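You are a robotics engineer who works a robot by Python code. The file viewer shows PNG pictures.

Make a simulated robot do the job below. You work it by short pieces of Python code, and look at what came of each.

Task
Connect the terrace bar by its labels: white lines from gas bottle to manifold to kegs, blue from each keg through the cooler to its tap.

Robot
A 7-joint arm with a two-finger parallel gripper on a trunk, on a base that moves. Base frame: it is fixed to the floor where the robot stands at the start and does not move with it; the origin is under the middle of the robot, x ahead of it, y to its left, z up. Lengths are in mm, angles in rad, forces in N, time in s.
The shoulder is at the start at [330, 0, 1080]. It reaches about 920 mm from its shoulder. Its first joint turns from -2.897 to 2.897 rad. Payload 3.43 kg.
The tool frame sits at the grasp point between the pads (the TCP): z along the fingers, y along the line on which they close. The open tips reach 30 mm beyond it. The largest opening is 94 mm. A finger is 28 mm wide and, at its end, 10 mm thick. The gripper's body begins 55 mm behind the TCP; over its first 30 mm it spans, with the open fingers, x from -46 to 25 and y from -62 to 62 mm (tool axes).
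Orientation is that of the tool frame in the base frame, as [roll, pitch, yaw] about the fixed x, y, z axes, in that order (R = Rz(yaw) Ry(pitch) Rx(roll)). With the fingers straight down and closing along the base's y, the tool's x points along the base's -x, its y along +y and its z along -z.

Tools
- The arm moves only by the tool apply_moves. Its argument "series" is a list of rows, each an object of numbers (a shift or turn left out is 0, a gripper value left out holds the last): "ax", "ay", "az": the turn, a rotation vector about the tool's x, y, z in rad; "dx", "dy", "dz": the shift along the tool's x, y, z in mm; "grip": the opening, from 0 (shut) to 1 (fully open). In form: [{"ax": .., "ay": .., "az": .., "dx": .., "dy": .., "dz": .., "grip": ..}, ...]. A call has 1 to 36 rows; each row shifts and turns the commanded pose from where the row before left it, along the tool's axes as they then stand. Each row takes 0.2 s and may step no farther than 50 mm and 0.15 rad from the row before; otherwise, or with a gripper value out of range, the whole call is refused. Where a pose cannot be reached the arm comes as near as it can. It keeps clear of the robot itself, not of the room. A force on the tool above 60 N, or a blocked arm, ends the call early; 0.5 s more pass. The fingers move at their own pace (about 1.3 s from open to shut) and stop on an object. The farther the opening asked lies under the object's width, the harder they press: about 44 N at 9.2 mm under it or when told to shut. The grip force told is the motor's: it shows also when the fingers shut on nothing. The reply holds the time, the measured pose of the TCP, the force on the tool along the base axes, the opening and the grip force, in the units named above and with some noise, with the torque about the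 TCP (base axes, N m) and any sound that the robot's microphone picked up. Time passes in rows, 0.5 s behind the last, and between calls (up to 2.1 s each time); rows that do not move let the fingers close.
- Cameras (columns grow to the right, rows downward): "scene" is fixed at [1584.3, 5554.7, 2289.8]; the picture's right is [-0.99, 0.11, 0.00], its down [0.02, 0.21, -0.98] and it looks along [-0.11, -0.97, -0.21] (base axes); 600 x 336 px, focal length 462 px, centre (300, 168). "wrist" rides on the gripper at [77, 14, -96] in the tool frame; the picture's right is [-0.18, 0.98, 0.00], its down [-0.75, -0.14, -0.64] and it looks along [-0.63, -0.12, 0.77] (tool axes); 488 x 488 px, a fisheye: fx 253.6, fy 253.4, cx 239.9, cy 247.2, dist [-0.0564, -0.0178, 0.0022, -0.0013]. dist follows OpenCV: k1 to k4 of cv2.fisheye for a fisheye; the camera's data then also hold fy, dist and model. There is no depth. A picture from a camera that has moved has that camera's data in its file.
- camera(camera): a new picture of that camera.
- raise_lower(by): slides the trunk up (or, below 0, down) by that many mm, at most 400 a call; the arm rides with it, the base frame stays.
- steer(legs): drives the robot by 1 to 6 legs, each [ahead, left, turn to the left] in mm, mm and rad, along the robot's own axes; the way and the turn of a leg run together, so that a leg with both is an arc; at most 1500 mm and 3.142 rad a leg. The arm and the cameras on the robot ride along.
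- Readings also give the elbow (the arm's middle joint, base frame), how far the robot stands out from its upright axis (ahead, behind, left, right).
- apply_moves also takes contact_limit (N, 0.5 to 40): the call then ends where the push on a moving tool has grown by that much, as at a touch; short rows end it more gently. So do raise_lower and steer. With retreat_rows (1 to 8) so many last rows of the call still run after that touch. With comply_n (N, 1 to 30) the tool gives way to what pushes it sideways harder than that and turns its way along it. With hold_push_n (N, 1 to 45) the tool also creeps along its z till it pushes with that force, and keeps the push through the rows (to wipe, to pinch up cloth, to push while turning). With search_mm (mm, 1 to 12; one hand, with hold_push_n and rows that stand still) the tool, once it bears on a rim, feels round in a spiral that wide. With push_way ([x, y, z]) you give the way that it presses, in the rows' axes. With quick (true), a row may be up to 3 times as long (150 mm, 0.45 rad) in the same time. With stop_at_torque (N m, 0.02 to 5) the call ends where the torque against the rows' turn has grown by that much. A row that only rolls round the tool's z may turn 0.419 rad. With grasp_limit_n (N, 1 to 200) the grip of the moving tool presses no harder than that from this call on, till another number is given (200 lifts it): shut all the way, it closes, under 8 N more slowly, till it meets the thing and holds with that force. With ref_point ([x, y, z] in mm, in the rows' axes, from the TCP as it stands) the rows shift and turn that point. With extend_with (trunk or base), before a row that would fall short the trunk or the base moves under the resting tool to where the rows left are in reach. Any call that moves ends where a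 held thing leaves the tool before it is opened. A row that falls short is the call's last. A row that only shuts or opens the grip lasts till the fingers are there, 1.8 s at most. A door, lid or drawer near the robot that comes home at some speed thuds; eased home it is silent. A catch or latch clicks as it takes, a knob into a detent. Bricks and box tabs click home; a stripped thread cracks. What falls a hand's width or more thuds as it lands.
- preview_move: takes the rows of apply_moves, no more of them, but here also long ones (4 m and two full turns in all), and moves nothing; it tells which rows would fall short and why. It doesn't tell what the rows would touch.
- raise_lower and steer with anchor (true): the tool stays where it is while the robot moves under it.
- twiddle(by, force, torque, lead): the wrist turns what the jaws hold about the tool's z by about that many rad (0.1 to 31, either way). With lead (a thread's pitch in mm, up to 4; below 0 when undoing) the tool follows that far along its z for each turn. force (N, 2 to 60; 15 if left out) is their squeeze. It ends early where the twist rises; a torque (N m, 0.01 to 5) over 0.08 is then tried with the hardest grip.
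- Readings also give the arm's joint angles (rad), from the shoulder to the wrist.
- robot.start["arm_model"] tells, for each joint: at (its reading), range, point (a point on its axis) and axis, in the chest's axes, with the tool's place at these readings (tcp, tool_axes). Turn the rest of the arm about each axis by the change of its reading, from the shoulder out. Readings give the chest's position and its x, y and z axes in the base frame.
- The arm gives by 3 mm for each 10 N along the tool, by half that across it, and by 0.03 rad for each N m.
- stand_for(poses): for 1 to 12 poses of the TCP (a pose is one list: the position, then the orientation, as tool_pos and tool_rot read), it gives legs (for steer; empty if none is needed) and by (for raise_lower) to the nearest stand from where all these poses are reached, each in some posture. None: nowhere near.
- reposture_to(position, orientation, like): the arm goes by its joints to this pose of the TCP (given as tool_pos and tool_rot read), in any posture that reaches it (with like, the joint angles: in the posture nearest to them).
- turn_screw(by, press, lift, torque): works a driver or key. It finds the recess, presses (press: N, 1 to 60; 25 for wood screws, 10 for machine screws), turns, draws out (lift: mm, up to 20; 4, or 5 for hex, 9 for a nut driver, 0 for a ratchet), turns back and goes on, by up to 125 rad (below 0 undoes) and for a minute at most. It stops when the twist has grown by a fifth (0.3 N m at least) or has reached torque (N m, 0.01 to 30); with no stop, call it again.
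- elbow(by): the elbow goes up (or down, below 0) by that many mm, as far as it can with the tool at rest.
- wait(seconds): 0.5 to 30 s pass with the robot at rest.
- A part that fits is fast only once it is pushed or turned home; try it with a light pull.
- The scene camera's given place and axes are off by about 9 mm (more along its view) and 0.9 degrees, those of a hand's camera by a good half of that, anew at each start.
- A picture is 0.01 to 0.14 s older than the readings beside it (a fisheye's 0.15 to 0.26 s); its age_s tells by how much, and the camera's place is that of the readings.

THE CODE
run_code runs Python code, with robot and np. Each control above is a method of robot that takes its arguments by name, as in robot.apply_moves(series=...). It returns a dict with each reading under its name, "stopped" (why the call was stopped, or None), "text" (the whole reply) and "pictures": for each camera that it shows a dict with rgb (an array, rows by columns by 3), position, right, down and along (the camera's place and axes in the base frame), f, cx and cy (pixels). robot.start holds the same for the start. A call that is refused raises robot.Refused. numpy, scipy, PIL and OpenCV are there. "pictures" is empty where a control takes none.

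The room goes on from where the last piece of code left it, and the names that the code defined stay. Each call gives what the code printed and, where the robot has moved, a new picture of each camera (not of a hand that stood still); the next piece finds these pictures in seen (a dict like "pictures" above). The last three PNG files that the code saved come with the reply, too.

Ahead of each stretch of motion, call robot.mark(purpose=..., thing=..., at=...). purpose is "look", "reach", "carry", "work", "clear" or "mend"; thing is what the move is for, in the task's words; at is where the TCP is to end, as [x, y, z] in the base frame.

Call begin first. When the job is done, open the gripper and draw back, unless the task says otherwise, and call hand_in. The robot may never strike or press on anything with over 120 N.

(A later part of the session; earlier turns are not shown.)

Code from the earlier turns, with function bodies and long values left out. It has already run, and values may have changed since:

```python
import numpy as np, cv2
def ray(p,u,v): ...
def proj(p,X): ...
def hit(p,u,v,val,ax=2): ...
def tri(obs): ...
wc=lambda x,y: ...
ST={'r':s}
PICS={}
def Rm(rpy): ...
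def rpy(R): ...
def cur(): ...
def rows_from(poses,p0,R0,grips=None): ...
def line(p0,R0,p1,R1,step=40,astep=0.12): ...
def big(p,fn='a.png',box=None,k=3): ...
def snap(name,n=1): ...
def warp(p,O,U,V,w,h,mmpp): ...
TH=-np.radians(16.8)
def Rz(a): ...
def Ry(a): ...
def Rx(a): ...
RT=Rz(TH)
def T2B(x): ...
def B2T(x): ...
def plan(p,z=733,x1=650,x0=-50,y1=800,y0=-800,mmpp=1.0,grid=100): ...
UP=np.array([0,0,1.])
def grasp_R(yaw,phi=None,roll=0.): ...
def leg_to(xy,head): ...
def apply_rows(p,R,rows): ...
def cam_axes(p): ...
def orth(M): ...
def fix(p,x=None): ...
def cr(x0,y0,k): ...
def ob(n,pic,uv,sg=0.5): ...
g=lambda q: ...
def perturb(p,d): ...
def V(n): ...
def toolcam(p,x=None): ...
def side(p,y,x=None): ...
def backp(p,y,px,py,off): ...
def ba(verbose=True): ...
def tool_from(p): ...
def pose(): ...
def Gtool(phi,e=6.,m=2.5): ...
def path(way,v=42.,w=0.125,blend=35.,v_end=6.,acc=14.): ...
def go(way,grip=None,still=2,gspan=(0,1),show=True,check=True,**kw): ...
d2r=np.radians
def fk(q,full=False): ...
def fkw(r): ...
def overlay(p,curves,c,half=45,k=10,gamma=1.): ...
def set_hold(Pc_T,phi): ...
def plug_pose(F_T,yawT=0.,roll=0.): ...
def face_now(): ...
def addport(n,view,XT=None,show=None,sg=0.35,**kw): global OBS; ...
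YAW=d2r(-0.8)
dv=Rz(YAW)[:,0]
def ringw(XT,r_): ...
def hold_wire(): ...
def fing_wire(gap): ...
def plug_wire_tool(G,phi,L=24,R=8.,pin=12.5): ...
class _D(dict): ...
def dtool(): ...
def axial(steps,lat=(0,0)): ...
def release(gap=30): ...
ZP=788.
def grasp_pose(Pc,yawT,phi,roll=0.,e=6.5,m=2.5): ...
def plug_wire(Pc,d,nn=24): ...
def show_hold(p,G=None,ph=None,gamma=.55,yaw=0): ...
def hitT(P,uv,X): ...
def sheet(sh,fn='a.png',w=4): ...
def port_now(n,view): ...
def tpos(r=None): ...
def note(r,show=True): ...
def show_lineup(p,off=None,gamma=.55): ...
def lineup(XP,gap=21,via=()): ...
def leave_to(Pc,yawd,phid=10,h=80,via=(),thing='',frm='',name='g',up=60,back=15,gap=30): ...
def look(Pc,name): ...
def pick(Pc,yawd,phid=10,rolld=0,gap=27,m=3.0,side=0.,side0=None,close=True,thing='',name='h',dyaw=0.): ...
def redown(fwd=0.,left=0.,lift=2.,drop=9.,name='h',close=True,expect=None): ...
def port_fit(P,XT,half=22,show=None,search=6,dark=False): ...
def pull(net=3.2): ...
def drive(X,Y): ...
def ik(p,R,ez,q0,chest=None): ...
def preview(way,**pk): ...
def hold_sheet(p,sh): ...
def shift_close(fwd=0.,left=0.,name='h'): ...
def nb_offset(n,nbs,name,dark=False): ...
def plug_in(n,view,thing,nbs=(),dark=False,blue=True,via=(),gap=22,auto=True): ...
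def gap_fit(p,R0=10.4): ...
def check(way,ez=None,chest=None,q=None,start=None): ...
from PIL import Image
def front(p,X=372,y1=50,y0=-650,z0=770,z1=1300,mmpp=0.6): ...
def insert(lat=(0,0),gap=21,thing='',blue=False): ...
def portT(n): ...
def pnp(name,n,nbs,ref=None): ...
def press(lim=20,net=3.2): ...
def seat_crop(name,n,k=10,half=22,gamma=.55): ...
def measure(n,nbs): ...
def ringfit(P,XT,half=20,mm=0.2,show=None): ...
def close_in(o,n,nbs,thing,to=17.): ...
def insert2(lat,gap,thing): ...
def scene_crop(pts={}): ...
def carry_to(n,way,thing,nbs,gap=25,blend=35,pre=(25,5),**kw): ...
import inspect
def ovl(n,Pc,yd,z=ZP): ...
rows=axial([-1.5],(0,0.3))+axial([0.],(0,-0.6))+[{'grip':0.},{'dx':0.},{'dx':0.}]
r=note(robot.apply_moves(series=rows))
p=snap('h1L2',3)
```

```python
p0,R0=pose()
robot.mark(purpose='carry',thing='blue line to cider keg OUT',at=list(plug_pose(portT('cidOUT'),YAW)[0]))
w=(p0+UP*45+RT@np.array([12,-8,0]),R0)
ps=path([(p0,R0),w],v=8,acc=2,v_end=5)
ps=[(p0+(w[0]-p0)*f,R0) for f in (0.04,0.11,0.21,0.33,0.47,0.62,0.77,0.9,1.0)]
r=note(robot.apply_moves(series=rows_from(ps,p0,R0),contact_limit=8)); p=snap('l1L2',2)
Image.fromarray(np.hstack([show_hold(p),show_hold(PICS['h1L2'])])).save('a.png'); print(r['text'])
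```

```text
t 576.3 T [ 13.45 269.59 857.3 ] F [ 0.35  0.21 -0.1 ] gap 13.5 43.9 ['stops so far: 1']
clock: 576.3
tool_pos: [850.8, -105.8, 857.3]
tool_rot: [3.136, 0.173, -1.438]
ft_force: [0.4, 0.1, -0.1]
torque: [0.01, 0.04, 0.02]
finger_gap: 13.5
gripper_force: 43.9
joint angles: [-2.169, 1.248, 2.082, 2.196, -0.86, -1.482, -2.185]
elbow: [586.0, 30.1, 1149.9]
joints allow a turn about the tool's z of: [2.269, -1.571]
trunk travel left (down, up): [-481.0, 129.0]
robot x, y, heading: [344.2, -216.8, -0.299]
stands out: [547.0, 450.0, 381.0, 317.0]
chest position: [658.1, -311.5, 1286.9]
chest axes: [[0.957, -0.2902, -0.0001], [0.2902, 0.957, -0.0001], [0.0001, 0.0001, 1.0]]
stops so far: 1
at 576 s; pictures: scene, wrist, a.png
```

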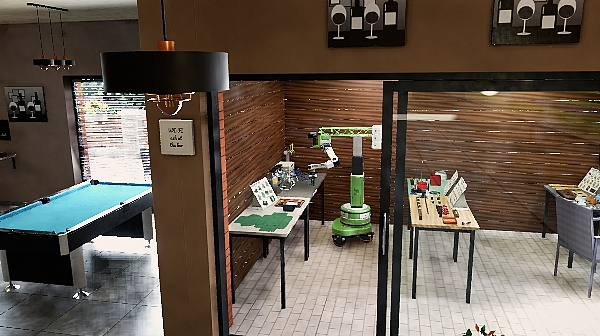

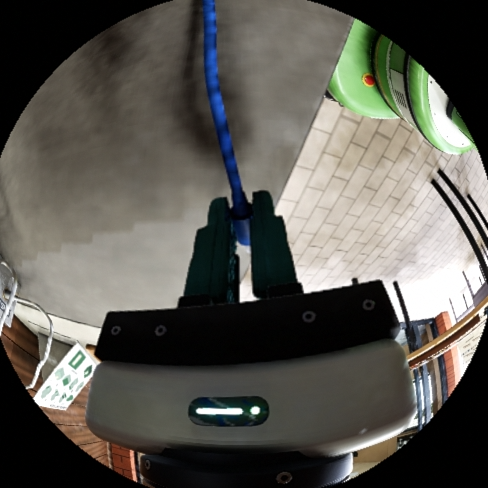

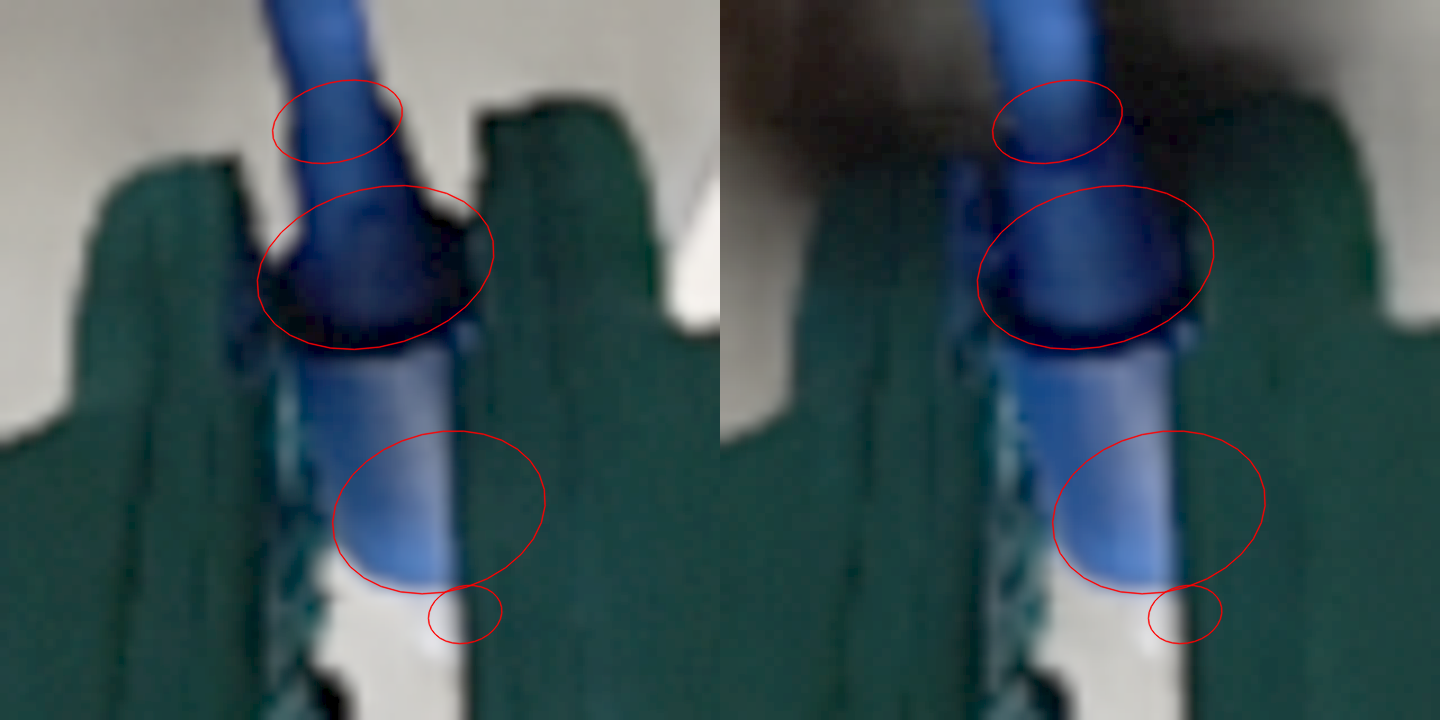

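```python
way=[plug_pose([140,225,975],d2r(70)), plug_pose([300,110,1038],d2r(16))]
check(way+[plug_pose(portT('cidOUT'),YAW)])
o,off=carry_to('cidOUT',way,'blue line to cider keg OUT',['cidGAS','stoOUT','stoGAS'],gap=25,pre=(22,10),blend=45,v=32,w=0.1,acc=8)
print(o,off)
```

```text
margins [0.7  0.93 0.51 0.22 1.7  0.12 0.86] err 0.0 end q [-0.92  1.16  1.21  1.53 -1.04 -1.72 -0.43] elbow x max 126.0 end [ 126.  270. 1150.]
  >> ['stops so far: 1']
t 582.0 rows 28 T [ 409.31   97.32 1027.74] err [ 1.01 -1.53 -0.56] [-4. -4.  4.] F [ 0.39  0.43 -0.5 ] gap 13.5 stop None q [-1.007, 1.393, 1.513, 1.614, -1.297, -1.485, -0.588] elbow [ 116.  304. 1223.]
  cidGAS [-0.  -1.4 -0.8] 0.088
  stoOUT [-0.  -1.2  0.2] 0.072
  stoGAS [-0.  -1.2  1. ] 0.07
shift [-0.8 -1.6 -0.1] sd [0.8 0.4 0.6] res [ 0.1  0.4  0.  -0.1 -0.2 -0.4] => gap,left,up [23.02 -0.21  0.22]
between the fingers: left,up [-0.75  1.5 ]
[23.02 -0.21  0.22] [-0.75  1.5 ]
at 582 s; pictures: scene, wrist, c.png, a.png, b.png
```

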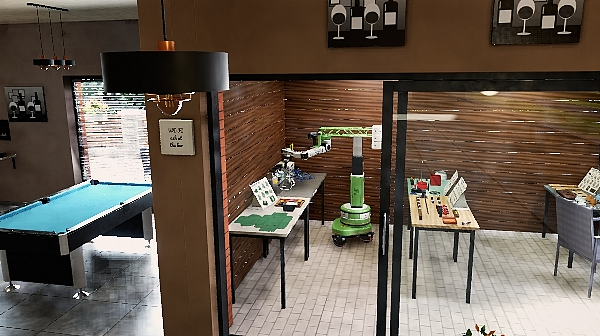

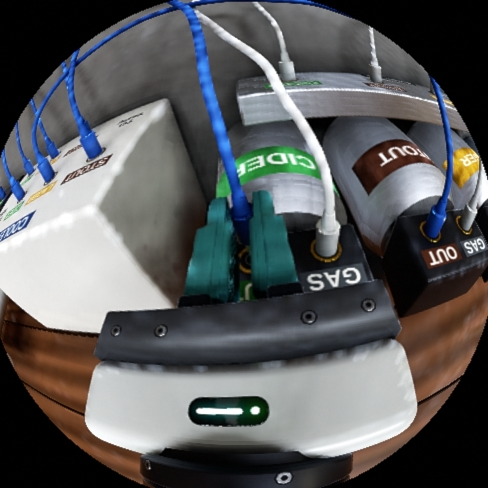

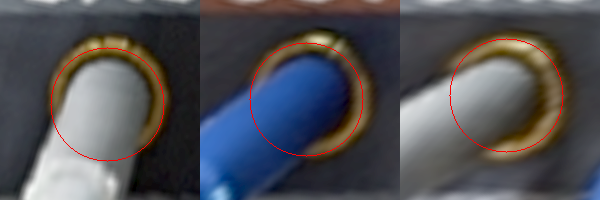

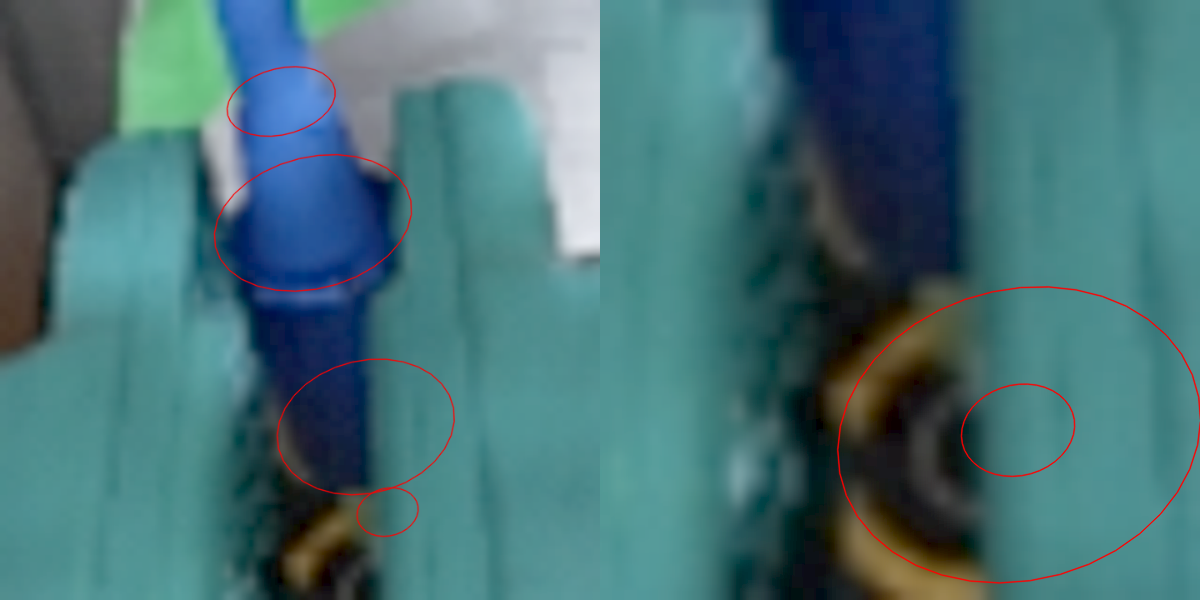

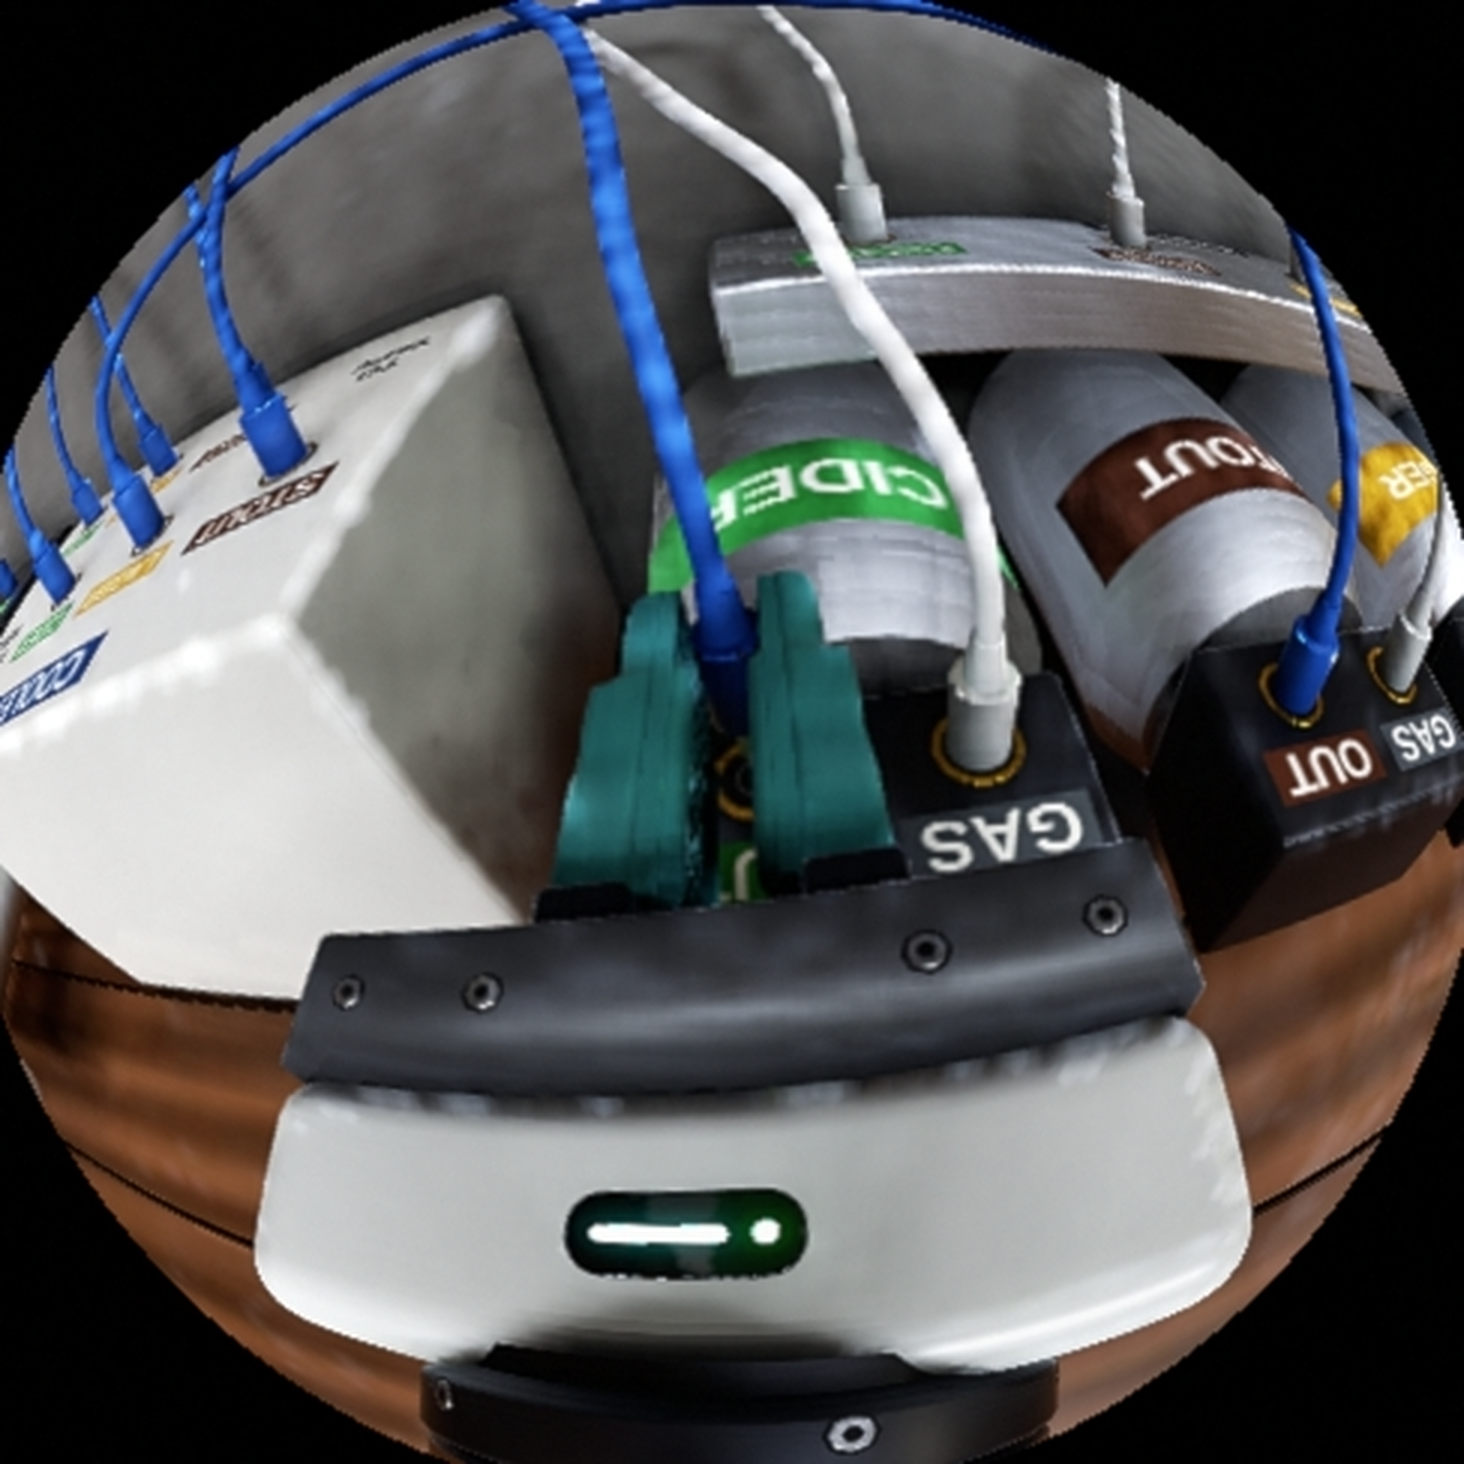

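```python
ok=insert((-0.45,0.9),gap=o[0]+0.5,thing='blue line into cider keg OUT',blue=True); print(ok)
```

```text
t 584.2 T [ 418.74   99.06 1029.8 ] F [-3.79  0.11 -0.4 ] gap 13.5 44.3 ['stops so far: 1', 'stopped in row 9:']
advance 9.0
MISS?
False
at 584 s; pictures: scene, wrist
```

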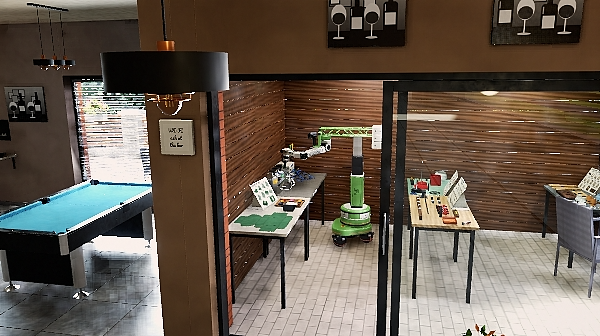

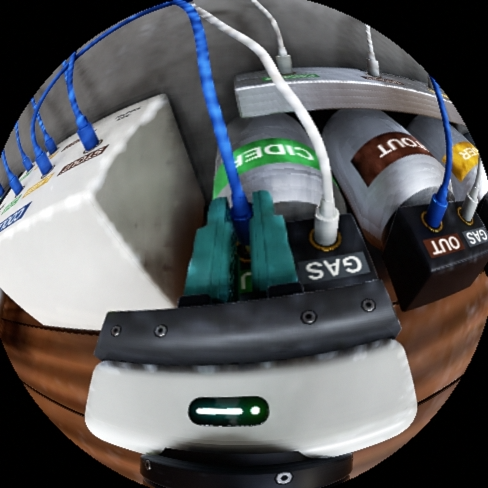

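```python
PICS['i_cidOUT0']=PICS['i_cidOUT']
for i in range(2):
    o,off=measure('cidOUT',['cidGAS','stoOUT','stoGAS']); print(o,off)
print(ST['r']['text'])
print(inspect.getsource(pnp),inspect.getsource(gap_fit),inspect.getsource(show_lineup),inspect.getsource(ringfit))
```

```text
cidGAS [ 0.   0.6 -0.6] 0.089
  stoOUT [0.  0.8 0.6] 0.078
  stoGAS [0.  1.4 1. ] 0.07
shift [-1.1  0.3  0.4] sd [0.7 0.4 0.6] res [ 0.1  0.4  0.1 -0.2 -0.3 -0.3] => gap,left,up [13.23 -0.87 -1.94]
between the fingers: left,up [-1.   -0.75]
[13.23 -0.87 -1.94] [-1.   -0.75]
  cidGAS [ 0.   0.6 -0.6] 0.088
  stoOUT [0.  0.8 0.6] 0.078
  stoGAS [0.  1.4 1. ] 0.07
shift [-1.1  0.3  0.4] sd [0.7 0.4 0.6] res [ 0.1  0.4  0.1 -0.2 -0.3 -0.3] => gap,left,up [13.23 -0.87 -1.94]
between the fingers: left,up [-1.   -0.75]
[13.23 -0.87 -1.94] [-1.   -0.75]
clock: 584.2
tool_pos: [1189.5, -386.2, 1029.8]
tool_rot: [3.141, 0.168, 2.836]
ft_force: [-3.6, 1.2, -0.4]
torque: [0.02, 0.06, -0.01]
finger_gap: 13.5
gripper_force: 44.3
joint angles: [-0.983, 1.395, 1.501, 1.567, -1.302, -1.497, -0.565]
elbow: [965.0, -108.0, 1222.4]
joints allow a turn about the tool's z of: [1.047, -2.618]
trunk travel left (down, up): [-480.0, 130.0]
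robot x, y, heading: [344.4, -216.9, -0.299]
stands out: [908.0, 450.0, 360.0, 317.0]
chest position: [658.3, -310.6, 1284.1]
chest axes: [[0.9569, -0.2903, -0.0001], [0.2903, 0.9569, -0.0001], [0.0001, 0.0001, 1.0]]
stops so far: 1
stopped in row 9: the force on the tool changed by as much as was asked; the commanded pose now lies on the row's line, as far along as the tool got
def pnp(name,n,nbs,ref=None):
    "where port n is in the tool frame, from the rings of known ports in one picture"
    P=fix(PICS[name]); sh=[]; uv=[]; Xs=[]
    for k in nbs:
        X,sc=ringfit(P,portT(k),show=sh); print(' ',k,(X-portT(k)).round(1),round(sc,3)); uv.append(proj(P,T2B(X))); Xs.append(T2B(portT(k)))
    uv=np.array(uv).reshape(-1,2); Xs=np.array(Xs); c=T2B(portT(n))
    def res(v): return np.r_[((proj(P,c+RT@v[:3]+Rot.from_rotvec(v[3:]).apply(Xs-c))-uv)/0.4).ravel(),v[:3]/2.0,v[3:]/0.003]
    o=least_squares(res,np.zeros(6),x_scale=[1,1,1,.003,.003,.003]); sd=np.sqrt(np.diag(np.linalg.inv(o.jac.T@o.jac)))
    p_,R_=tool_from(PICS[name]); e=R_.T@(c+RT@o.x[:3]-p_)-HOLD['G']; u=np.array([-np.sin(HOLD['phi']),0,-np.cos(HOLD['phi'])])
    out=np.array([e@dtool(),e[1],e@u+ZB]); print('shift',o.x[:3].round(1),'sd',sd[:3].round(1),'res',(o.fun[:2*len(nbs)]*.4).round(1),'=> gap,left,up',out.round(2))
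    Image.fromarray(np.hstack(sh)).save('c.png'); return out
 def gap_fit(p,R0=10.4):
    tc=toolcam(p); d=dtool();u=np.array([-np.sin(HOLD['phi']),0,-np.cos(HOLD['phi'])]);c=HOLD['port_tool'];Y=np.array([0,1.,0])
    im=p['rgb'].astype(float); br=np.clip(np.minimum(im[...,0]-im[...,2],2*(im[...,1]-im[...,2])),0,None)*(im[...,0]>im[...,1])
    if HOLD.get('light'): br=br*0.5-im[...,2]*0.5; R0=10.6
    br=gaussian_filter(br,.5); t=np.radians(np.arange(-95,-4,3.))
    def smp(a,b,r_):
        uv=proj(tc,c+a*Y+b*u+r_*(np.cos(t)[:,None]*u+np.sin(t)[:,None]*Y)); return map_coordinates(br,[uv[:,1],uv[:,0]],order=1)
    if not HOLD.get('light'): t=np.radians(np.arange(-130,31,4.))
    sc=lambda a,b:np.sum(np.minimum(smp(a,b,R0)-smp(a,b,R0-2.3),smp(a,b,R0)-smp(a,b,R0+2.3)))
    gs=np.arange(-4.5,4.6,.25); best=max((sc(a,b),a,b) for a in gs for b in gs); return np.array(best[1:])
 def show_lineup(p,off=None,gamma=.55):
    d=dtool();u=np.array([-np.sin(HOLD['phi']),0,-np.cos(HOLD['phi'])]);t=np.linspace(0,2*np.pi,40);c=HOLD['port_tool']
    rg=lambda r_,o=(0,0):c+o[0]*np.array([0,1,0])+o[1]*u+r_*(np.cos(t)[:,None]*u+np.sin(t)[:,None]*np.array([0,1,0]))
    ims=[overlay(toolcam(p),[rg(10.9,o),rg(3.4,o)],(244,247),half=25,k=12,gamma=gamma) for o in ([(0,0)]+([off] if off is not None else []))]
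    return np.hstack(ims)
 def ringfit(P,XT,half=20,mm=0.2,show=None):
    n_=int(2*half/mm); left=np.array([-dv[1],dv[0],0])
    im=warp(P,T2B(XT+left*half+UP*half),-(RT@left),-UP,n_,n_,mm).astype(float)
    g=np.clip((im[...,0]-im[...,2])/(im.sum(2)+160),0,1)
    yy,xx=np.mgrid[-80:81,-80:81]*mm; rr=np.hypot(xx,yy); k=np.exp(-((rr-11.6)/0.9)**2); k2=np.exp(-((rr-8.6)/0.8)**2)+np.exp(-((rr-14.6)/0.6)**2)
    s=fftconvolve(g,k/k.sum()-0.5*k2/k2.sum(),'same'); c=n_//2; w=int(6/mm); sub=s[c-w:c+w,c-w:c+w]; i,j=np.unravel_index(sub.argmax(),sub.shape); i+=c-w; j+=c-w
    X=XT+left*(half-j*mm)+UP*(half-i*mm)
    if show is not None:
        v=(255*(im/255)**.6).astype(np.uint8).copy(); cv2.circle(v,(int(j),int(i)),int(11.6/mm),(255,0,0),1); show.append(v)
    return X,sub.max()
at 584 s; pictures: c.png, a.png, b.png
```

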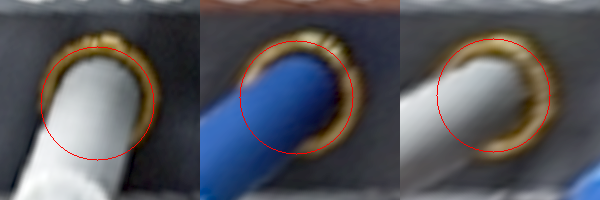

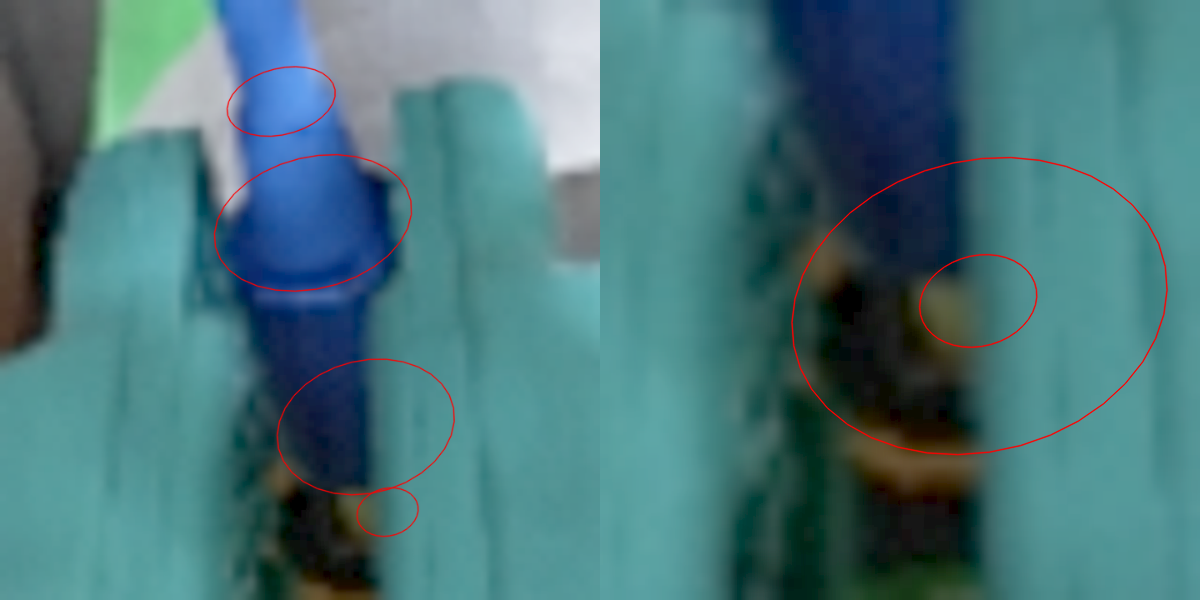

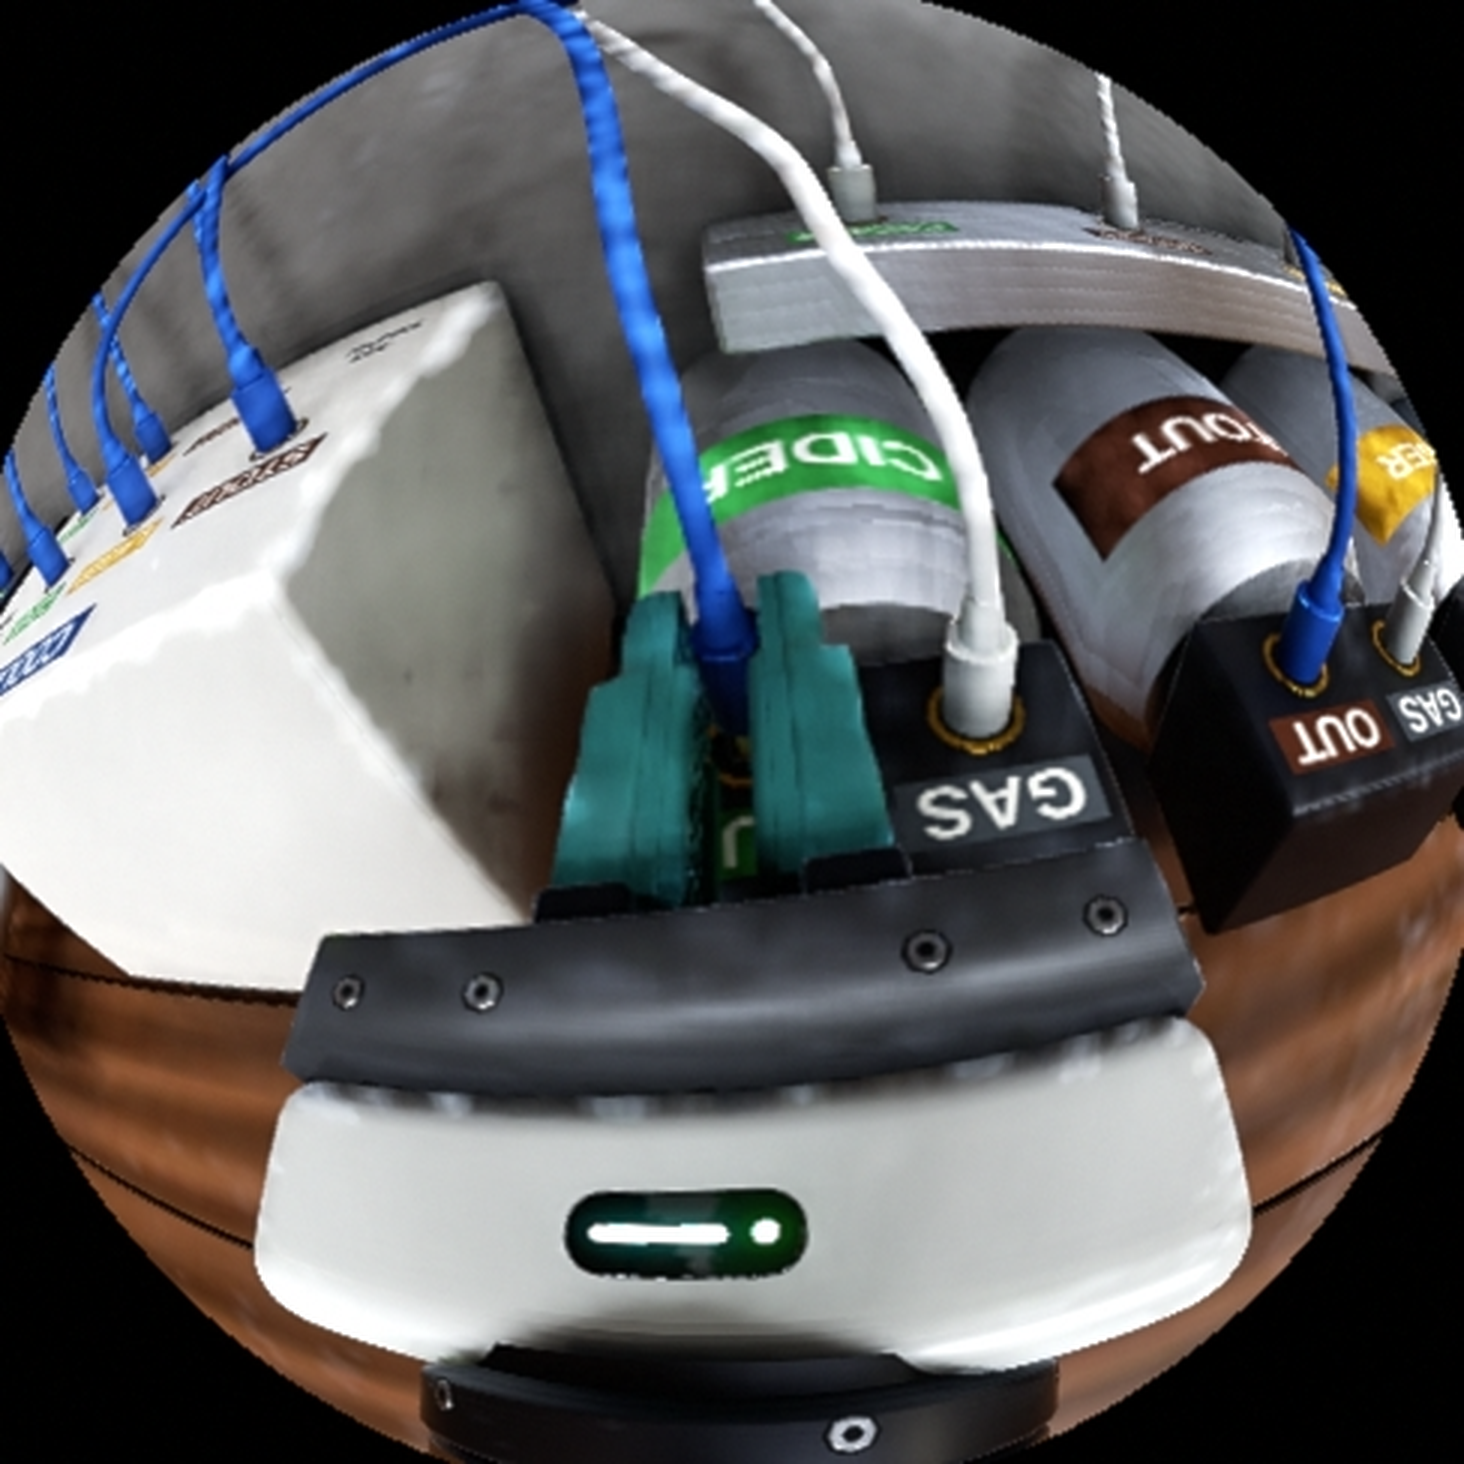

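```python
robot.mark(purpose='work',thing='blue line into cider keg OUT',at=list(plug_pose(portT('cidOUT'),YAW)[0]))
a=tpos()
r=note(robot.apply_moves(series=axial([-0.9],(-0.95,-1.25))+axial([1.5]*5),contact_limit=15)); adv=(tpos()-a)@dv; print('advance',adv.round(1),(tpos()-a).round(1))
if not r['stopped'] or adv>3.0: print(press(35,4.))
else: print(measure('cidOUT',['cidGAS','stoOUT','stoGAS']))
```

```text
t 585.8 T [ 425.09   97.42 1027.3 ] F [-4.27 -1.08  0.5 ] gap 13.5 44.2 ['stops so far: 1']
advance 6.4 [ 6.3 -1.6 -2.5]
t 589.0 T [ 433.41   96.49 1026.9 ] F [-7.75  0.06  3.3 ] gap 13.5 43.6 ['heard: snap', 'stops so far: 1', 'stopped in row 13']
advance [23.7 -1.9  0.6]
t 591.0 T [ 432.97   96.56 1026.6 ] F [ 0.41 -1.02  0.8 ] gap 13.5 44.4 ['stops so far: 1', 'stopped in row 7:']
pull 8.0 moved -0.4
True
at 591 s; pictures: scene, wrist, b.png
```

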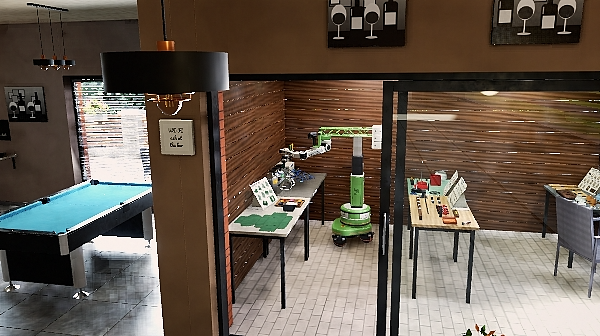

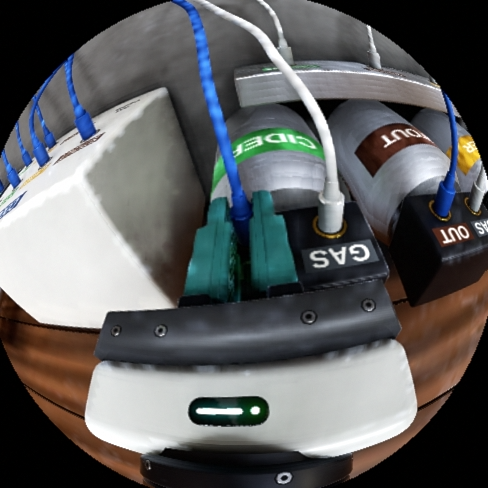

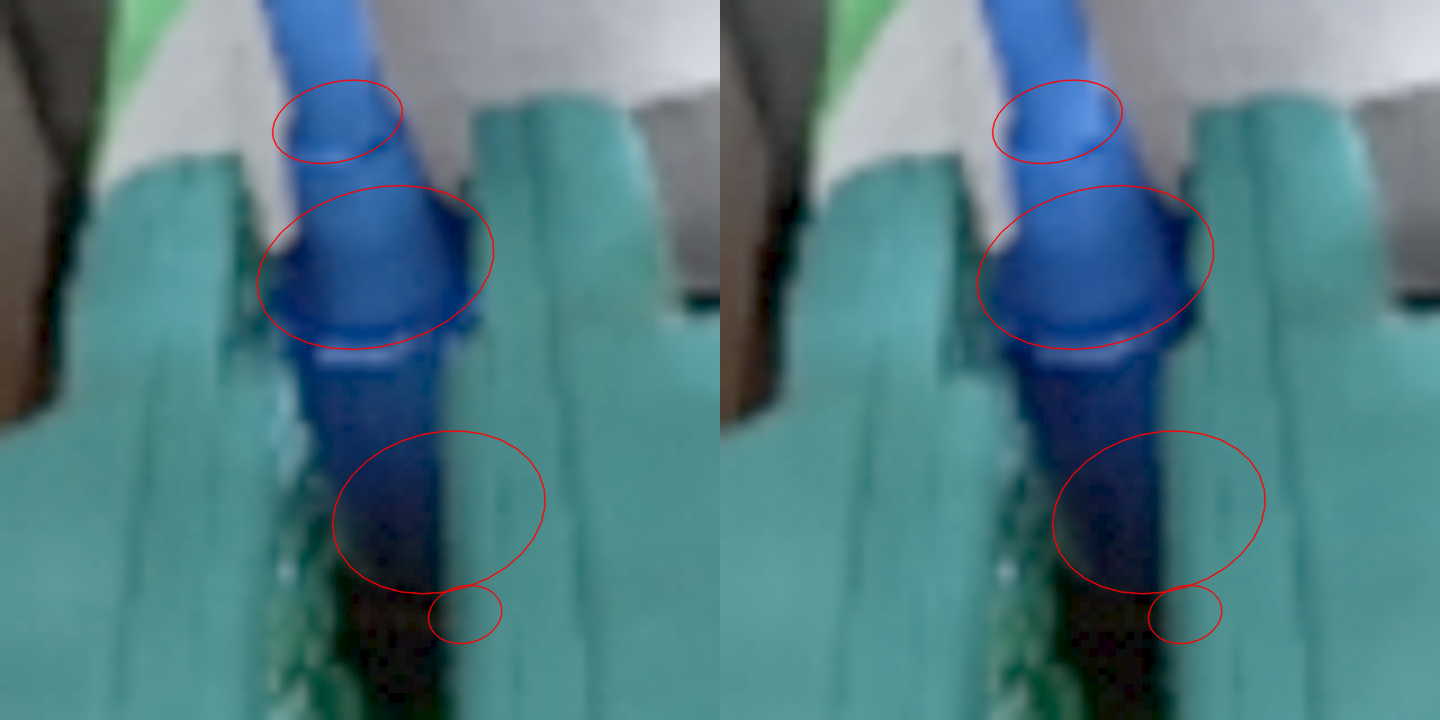

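```python
NAMES='bottle,mGAS,mLAG,mSTO,mCID,lagGAS,lagOUT,stoGAS,stoOUT,cidGAS,cidOUT,ctSTO,ctLAG,ctCID,cbSTO,cbLAG,cbCID,tCID,tSTO,tLAG'.split(',')
tc=toolcam(PICS['g1L2']); ims=[]
p0,R0=pose()
for T,ph in (([300,98,1075],22),([260,98,1060],25),([240,110,1065],12)):
    R=grasp_R(YAW+TH,d2r(ph)); p=T2B(T)
    check([(p0+UP*42-RT[:,0]*25,R0),(p,R)])
    im=PICS['g1L2']['rgb'].copy()
    for n in NAMES:
        uv=proj(tc,R.T@(T2B(portT(n))-p)).ravel(); cv2.circle(im,(int(uv[0]),int(uv[1])),3,(255,0,0),-1)
    ims.append(im)
Image.fromarray(np.hstack(ims)).save('a.png')
for n in NAMES: print(n,portT(n).round(0),end='; ')
```

```text
margins [1.57 0.79 1.12 0.41 1.56 0.4  2.2 ] err 0.0 end q [-1.29  1.38  1.45  2.16 -1.2  -1.51 -0.81] elbow x max 130.0 end [  24.  359. 1218.]
margins [1.46 0.78 1.04 0.25 1.56 0.4  2.12] err 0.0 end q [-1.4   1.39  1.52  2.31 -1.13 -1.45 -0.88] elbow x max 130.0 end [ -13.  371. 1218.]
margins [1.49 0.78 1.09 0.35 1.54 0.37 2.21] err 0.0 end q [-1.37  1.38  1.48  2.22 -1.32 -1.61 -0.8 ] elbow x max 130.0 end [  -3.  368. 1218.]
bottle [ 462.  584. 1004.]; mGAS [379. 509. 825.]; mLAG [379. 394. 825.]; mSTO [377. 280. 825.]; mCID [375. 165. 825.]; lagGAS [ 459.  460. 1003.]; lagOUT [ 459.  407. 1002.]; stoGAS [ 458.  305. 1003.]; stoOUT [ 457.  252. 1003.]; cidGAS [ 456.  151. 1003.]; cidOUT [ 455.   98. 1003.]; ctSTO [374. -31. 920.]; ctLAG [ 373. -105.  920.]; ctCID [ 372. -180.  920.]; cbSTO [374. -95. 829.]; cbLAG [ 372. -171.  830.]; cbCID [ 372. -245.  830.]; tCID [ 371. -385.  829.]; tSTO [ 369. -465.  829.]; tLAG [ 369. -545.  829.];
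at 591 s; pictures: a.png
```

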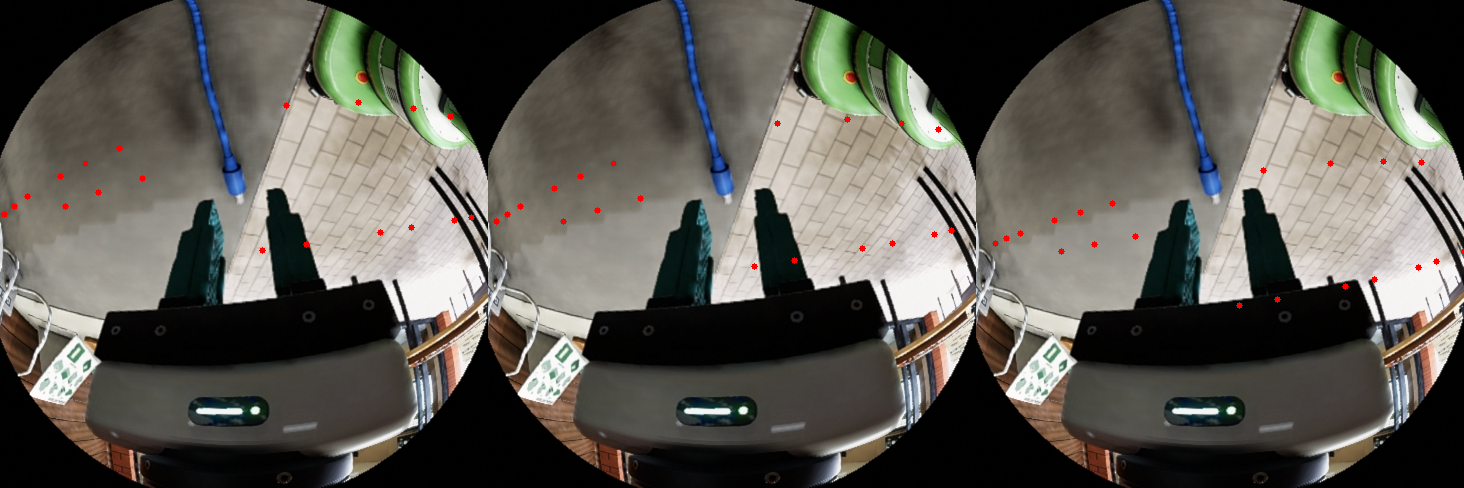

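```python
Tf=[245,122,1065]; Rf=grasp_R(YAW+TH,d2r(22)); pf=T2B(Tf)
robot.mark(purpose='clear',thing='blue line at cider keg OUT',at=list(pf))
r=release(30); p=snap('rel_cidOUT',3); big(p,'a.png')
print(r['finger_gap'],r['ft_force'])
Image.fromarray(np.hstack([seat_crop('rel_cidOUT',n) for n in ('cidOUT','cidGAS','stoOUT')])).save('b.png')
```

```text
>> ['stops so far: 1']
30.6 [-0.3, 0.2, 0.4]
at 592 s; pictures: scene, wrist, a.png, b.png
```

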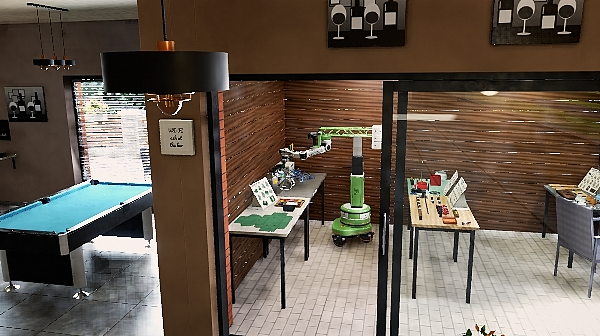

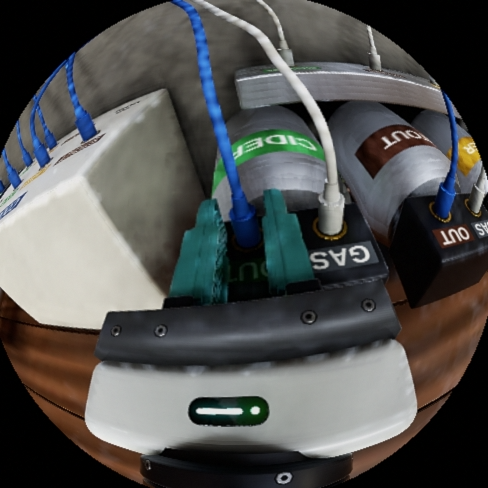

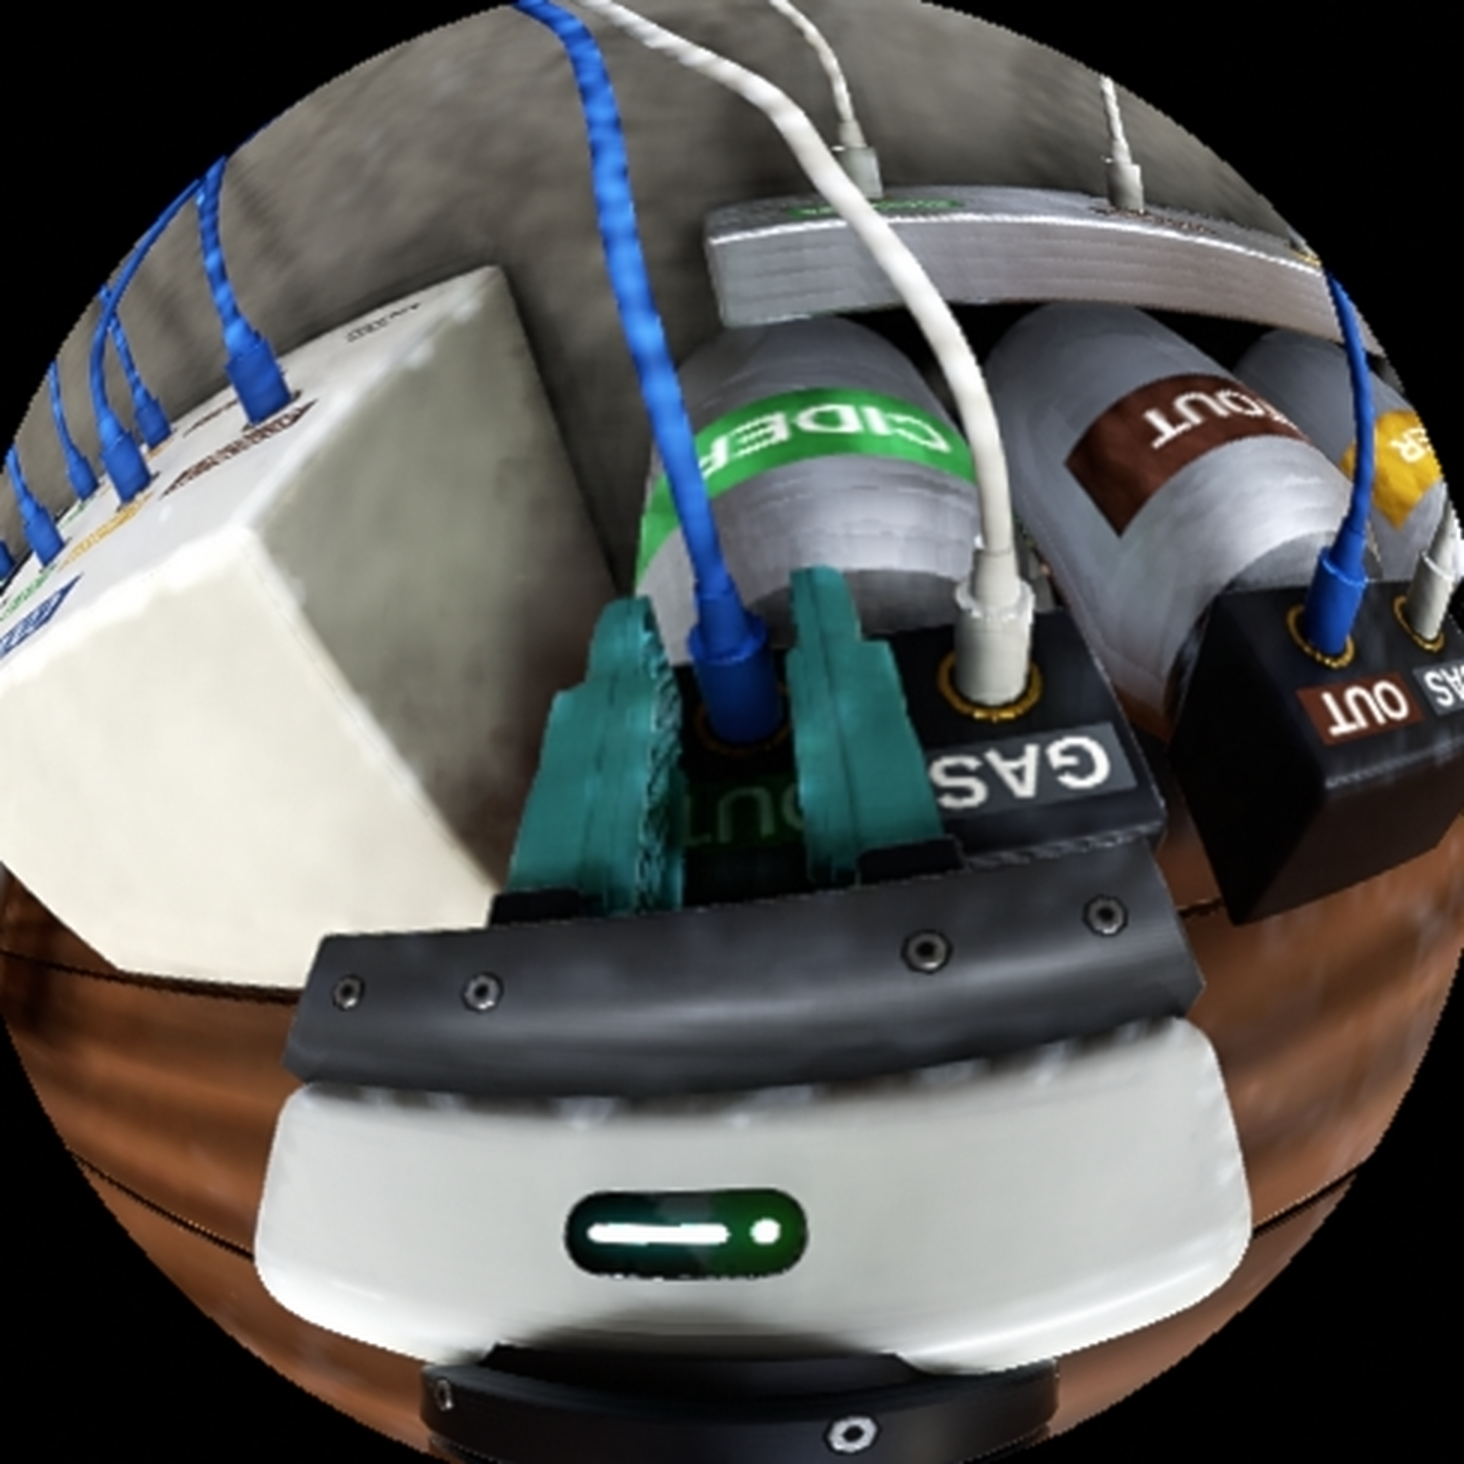

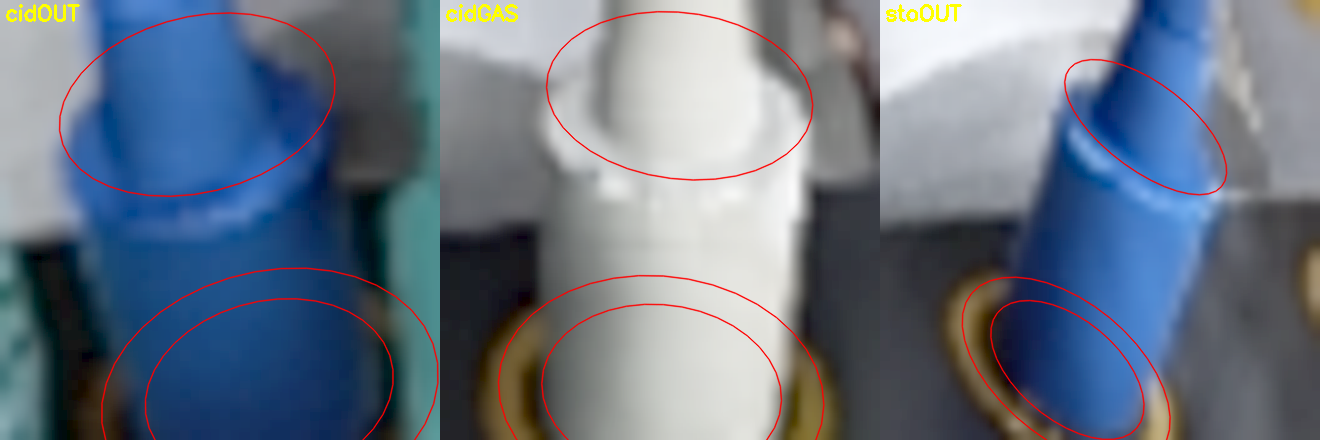

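```python
p0,R0=pose()
way=[(p0+UP*44-RT[:,0]*18,R0),(pf,Rf)]
check(way)
r=go(way,grip=80,gspan=(0.5,1),still=4,blend=22,v=36,acc=10)
p=snap('final',6); big(p,'a.png')
Image.fromarray(np.rot90(p['rgb'],2)).resize((1464,1464),Image.BICUBIC).save('a.png')
```

```text
margins [1.39 0.78 1.07 0.27 1.56 0.39 2.22] err 0.0 end q [-1.48  1.38  1.5   2.3  -1.2  -1.48 -0.79] elbow x max 132.0 end [ -39.  378. 1218.]
  >> ['stops so far: 1']
t 594.4 rows 13 T [ 244.64  119.96 1066.82] err [-0.36 -2.04  1.82] [ 0. -1. -2.] F [-0.4  -0.75 -0.6 ] gap 80.3 stop None q [-1.473, 1.36, 1.484, 2.304, -1.197, -1.504, -0.778] elbow [ -40.  374. 1211.]
at 594 s; pictures: scene, wrist, a.png
```

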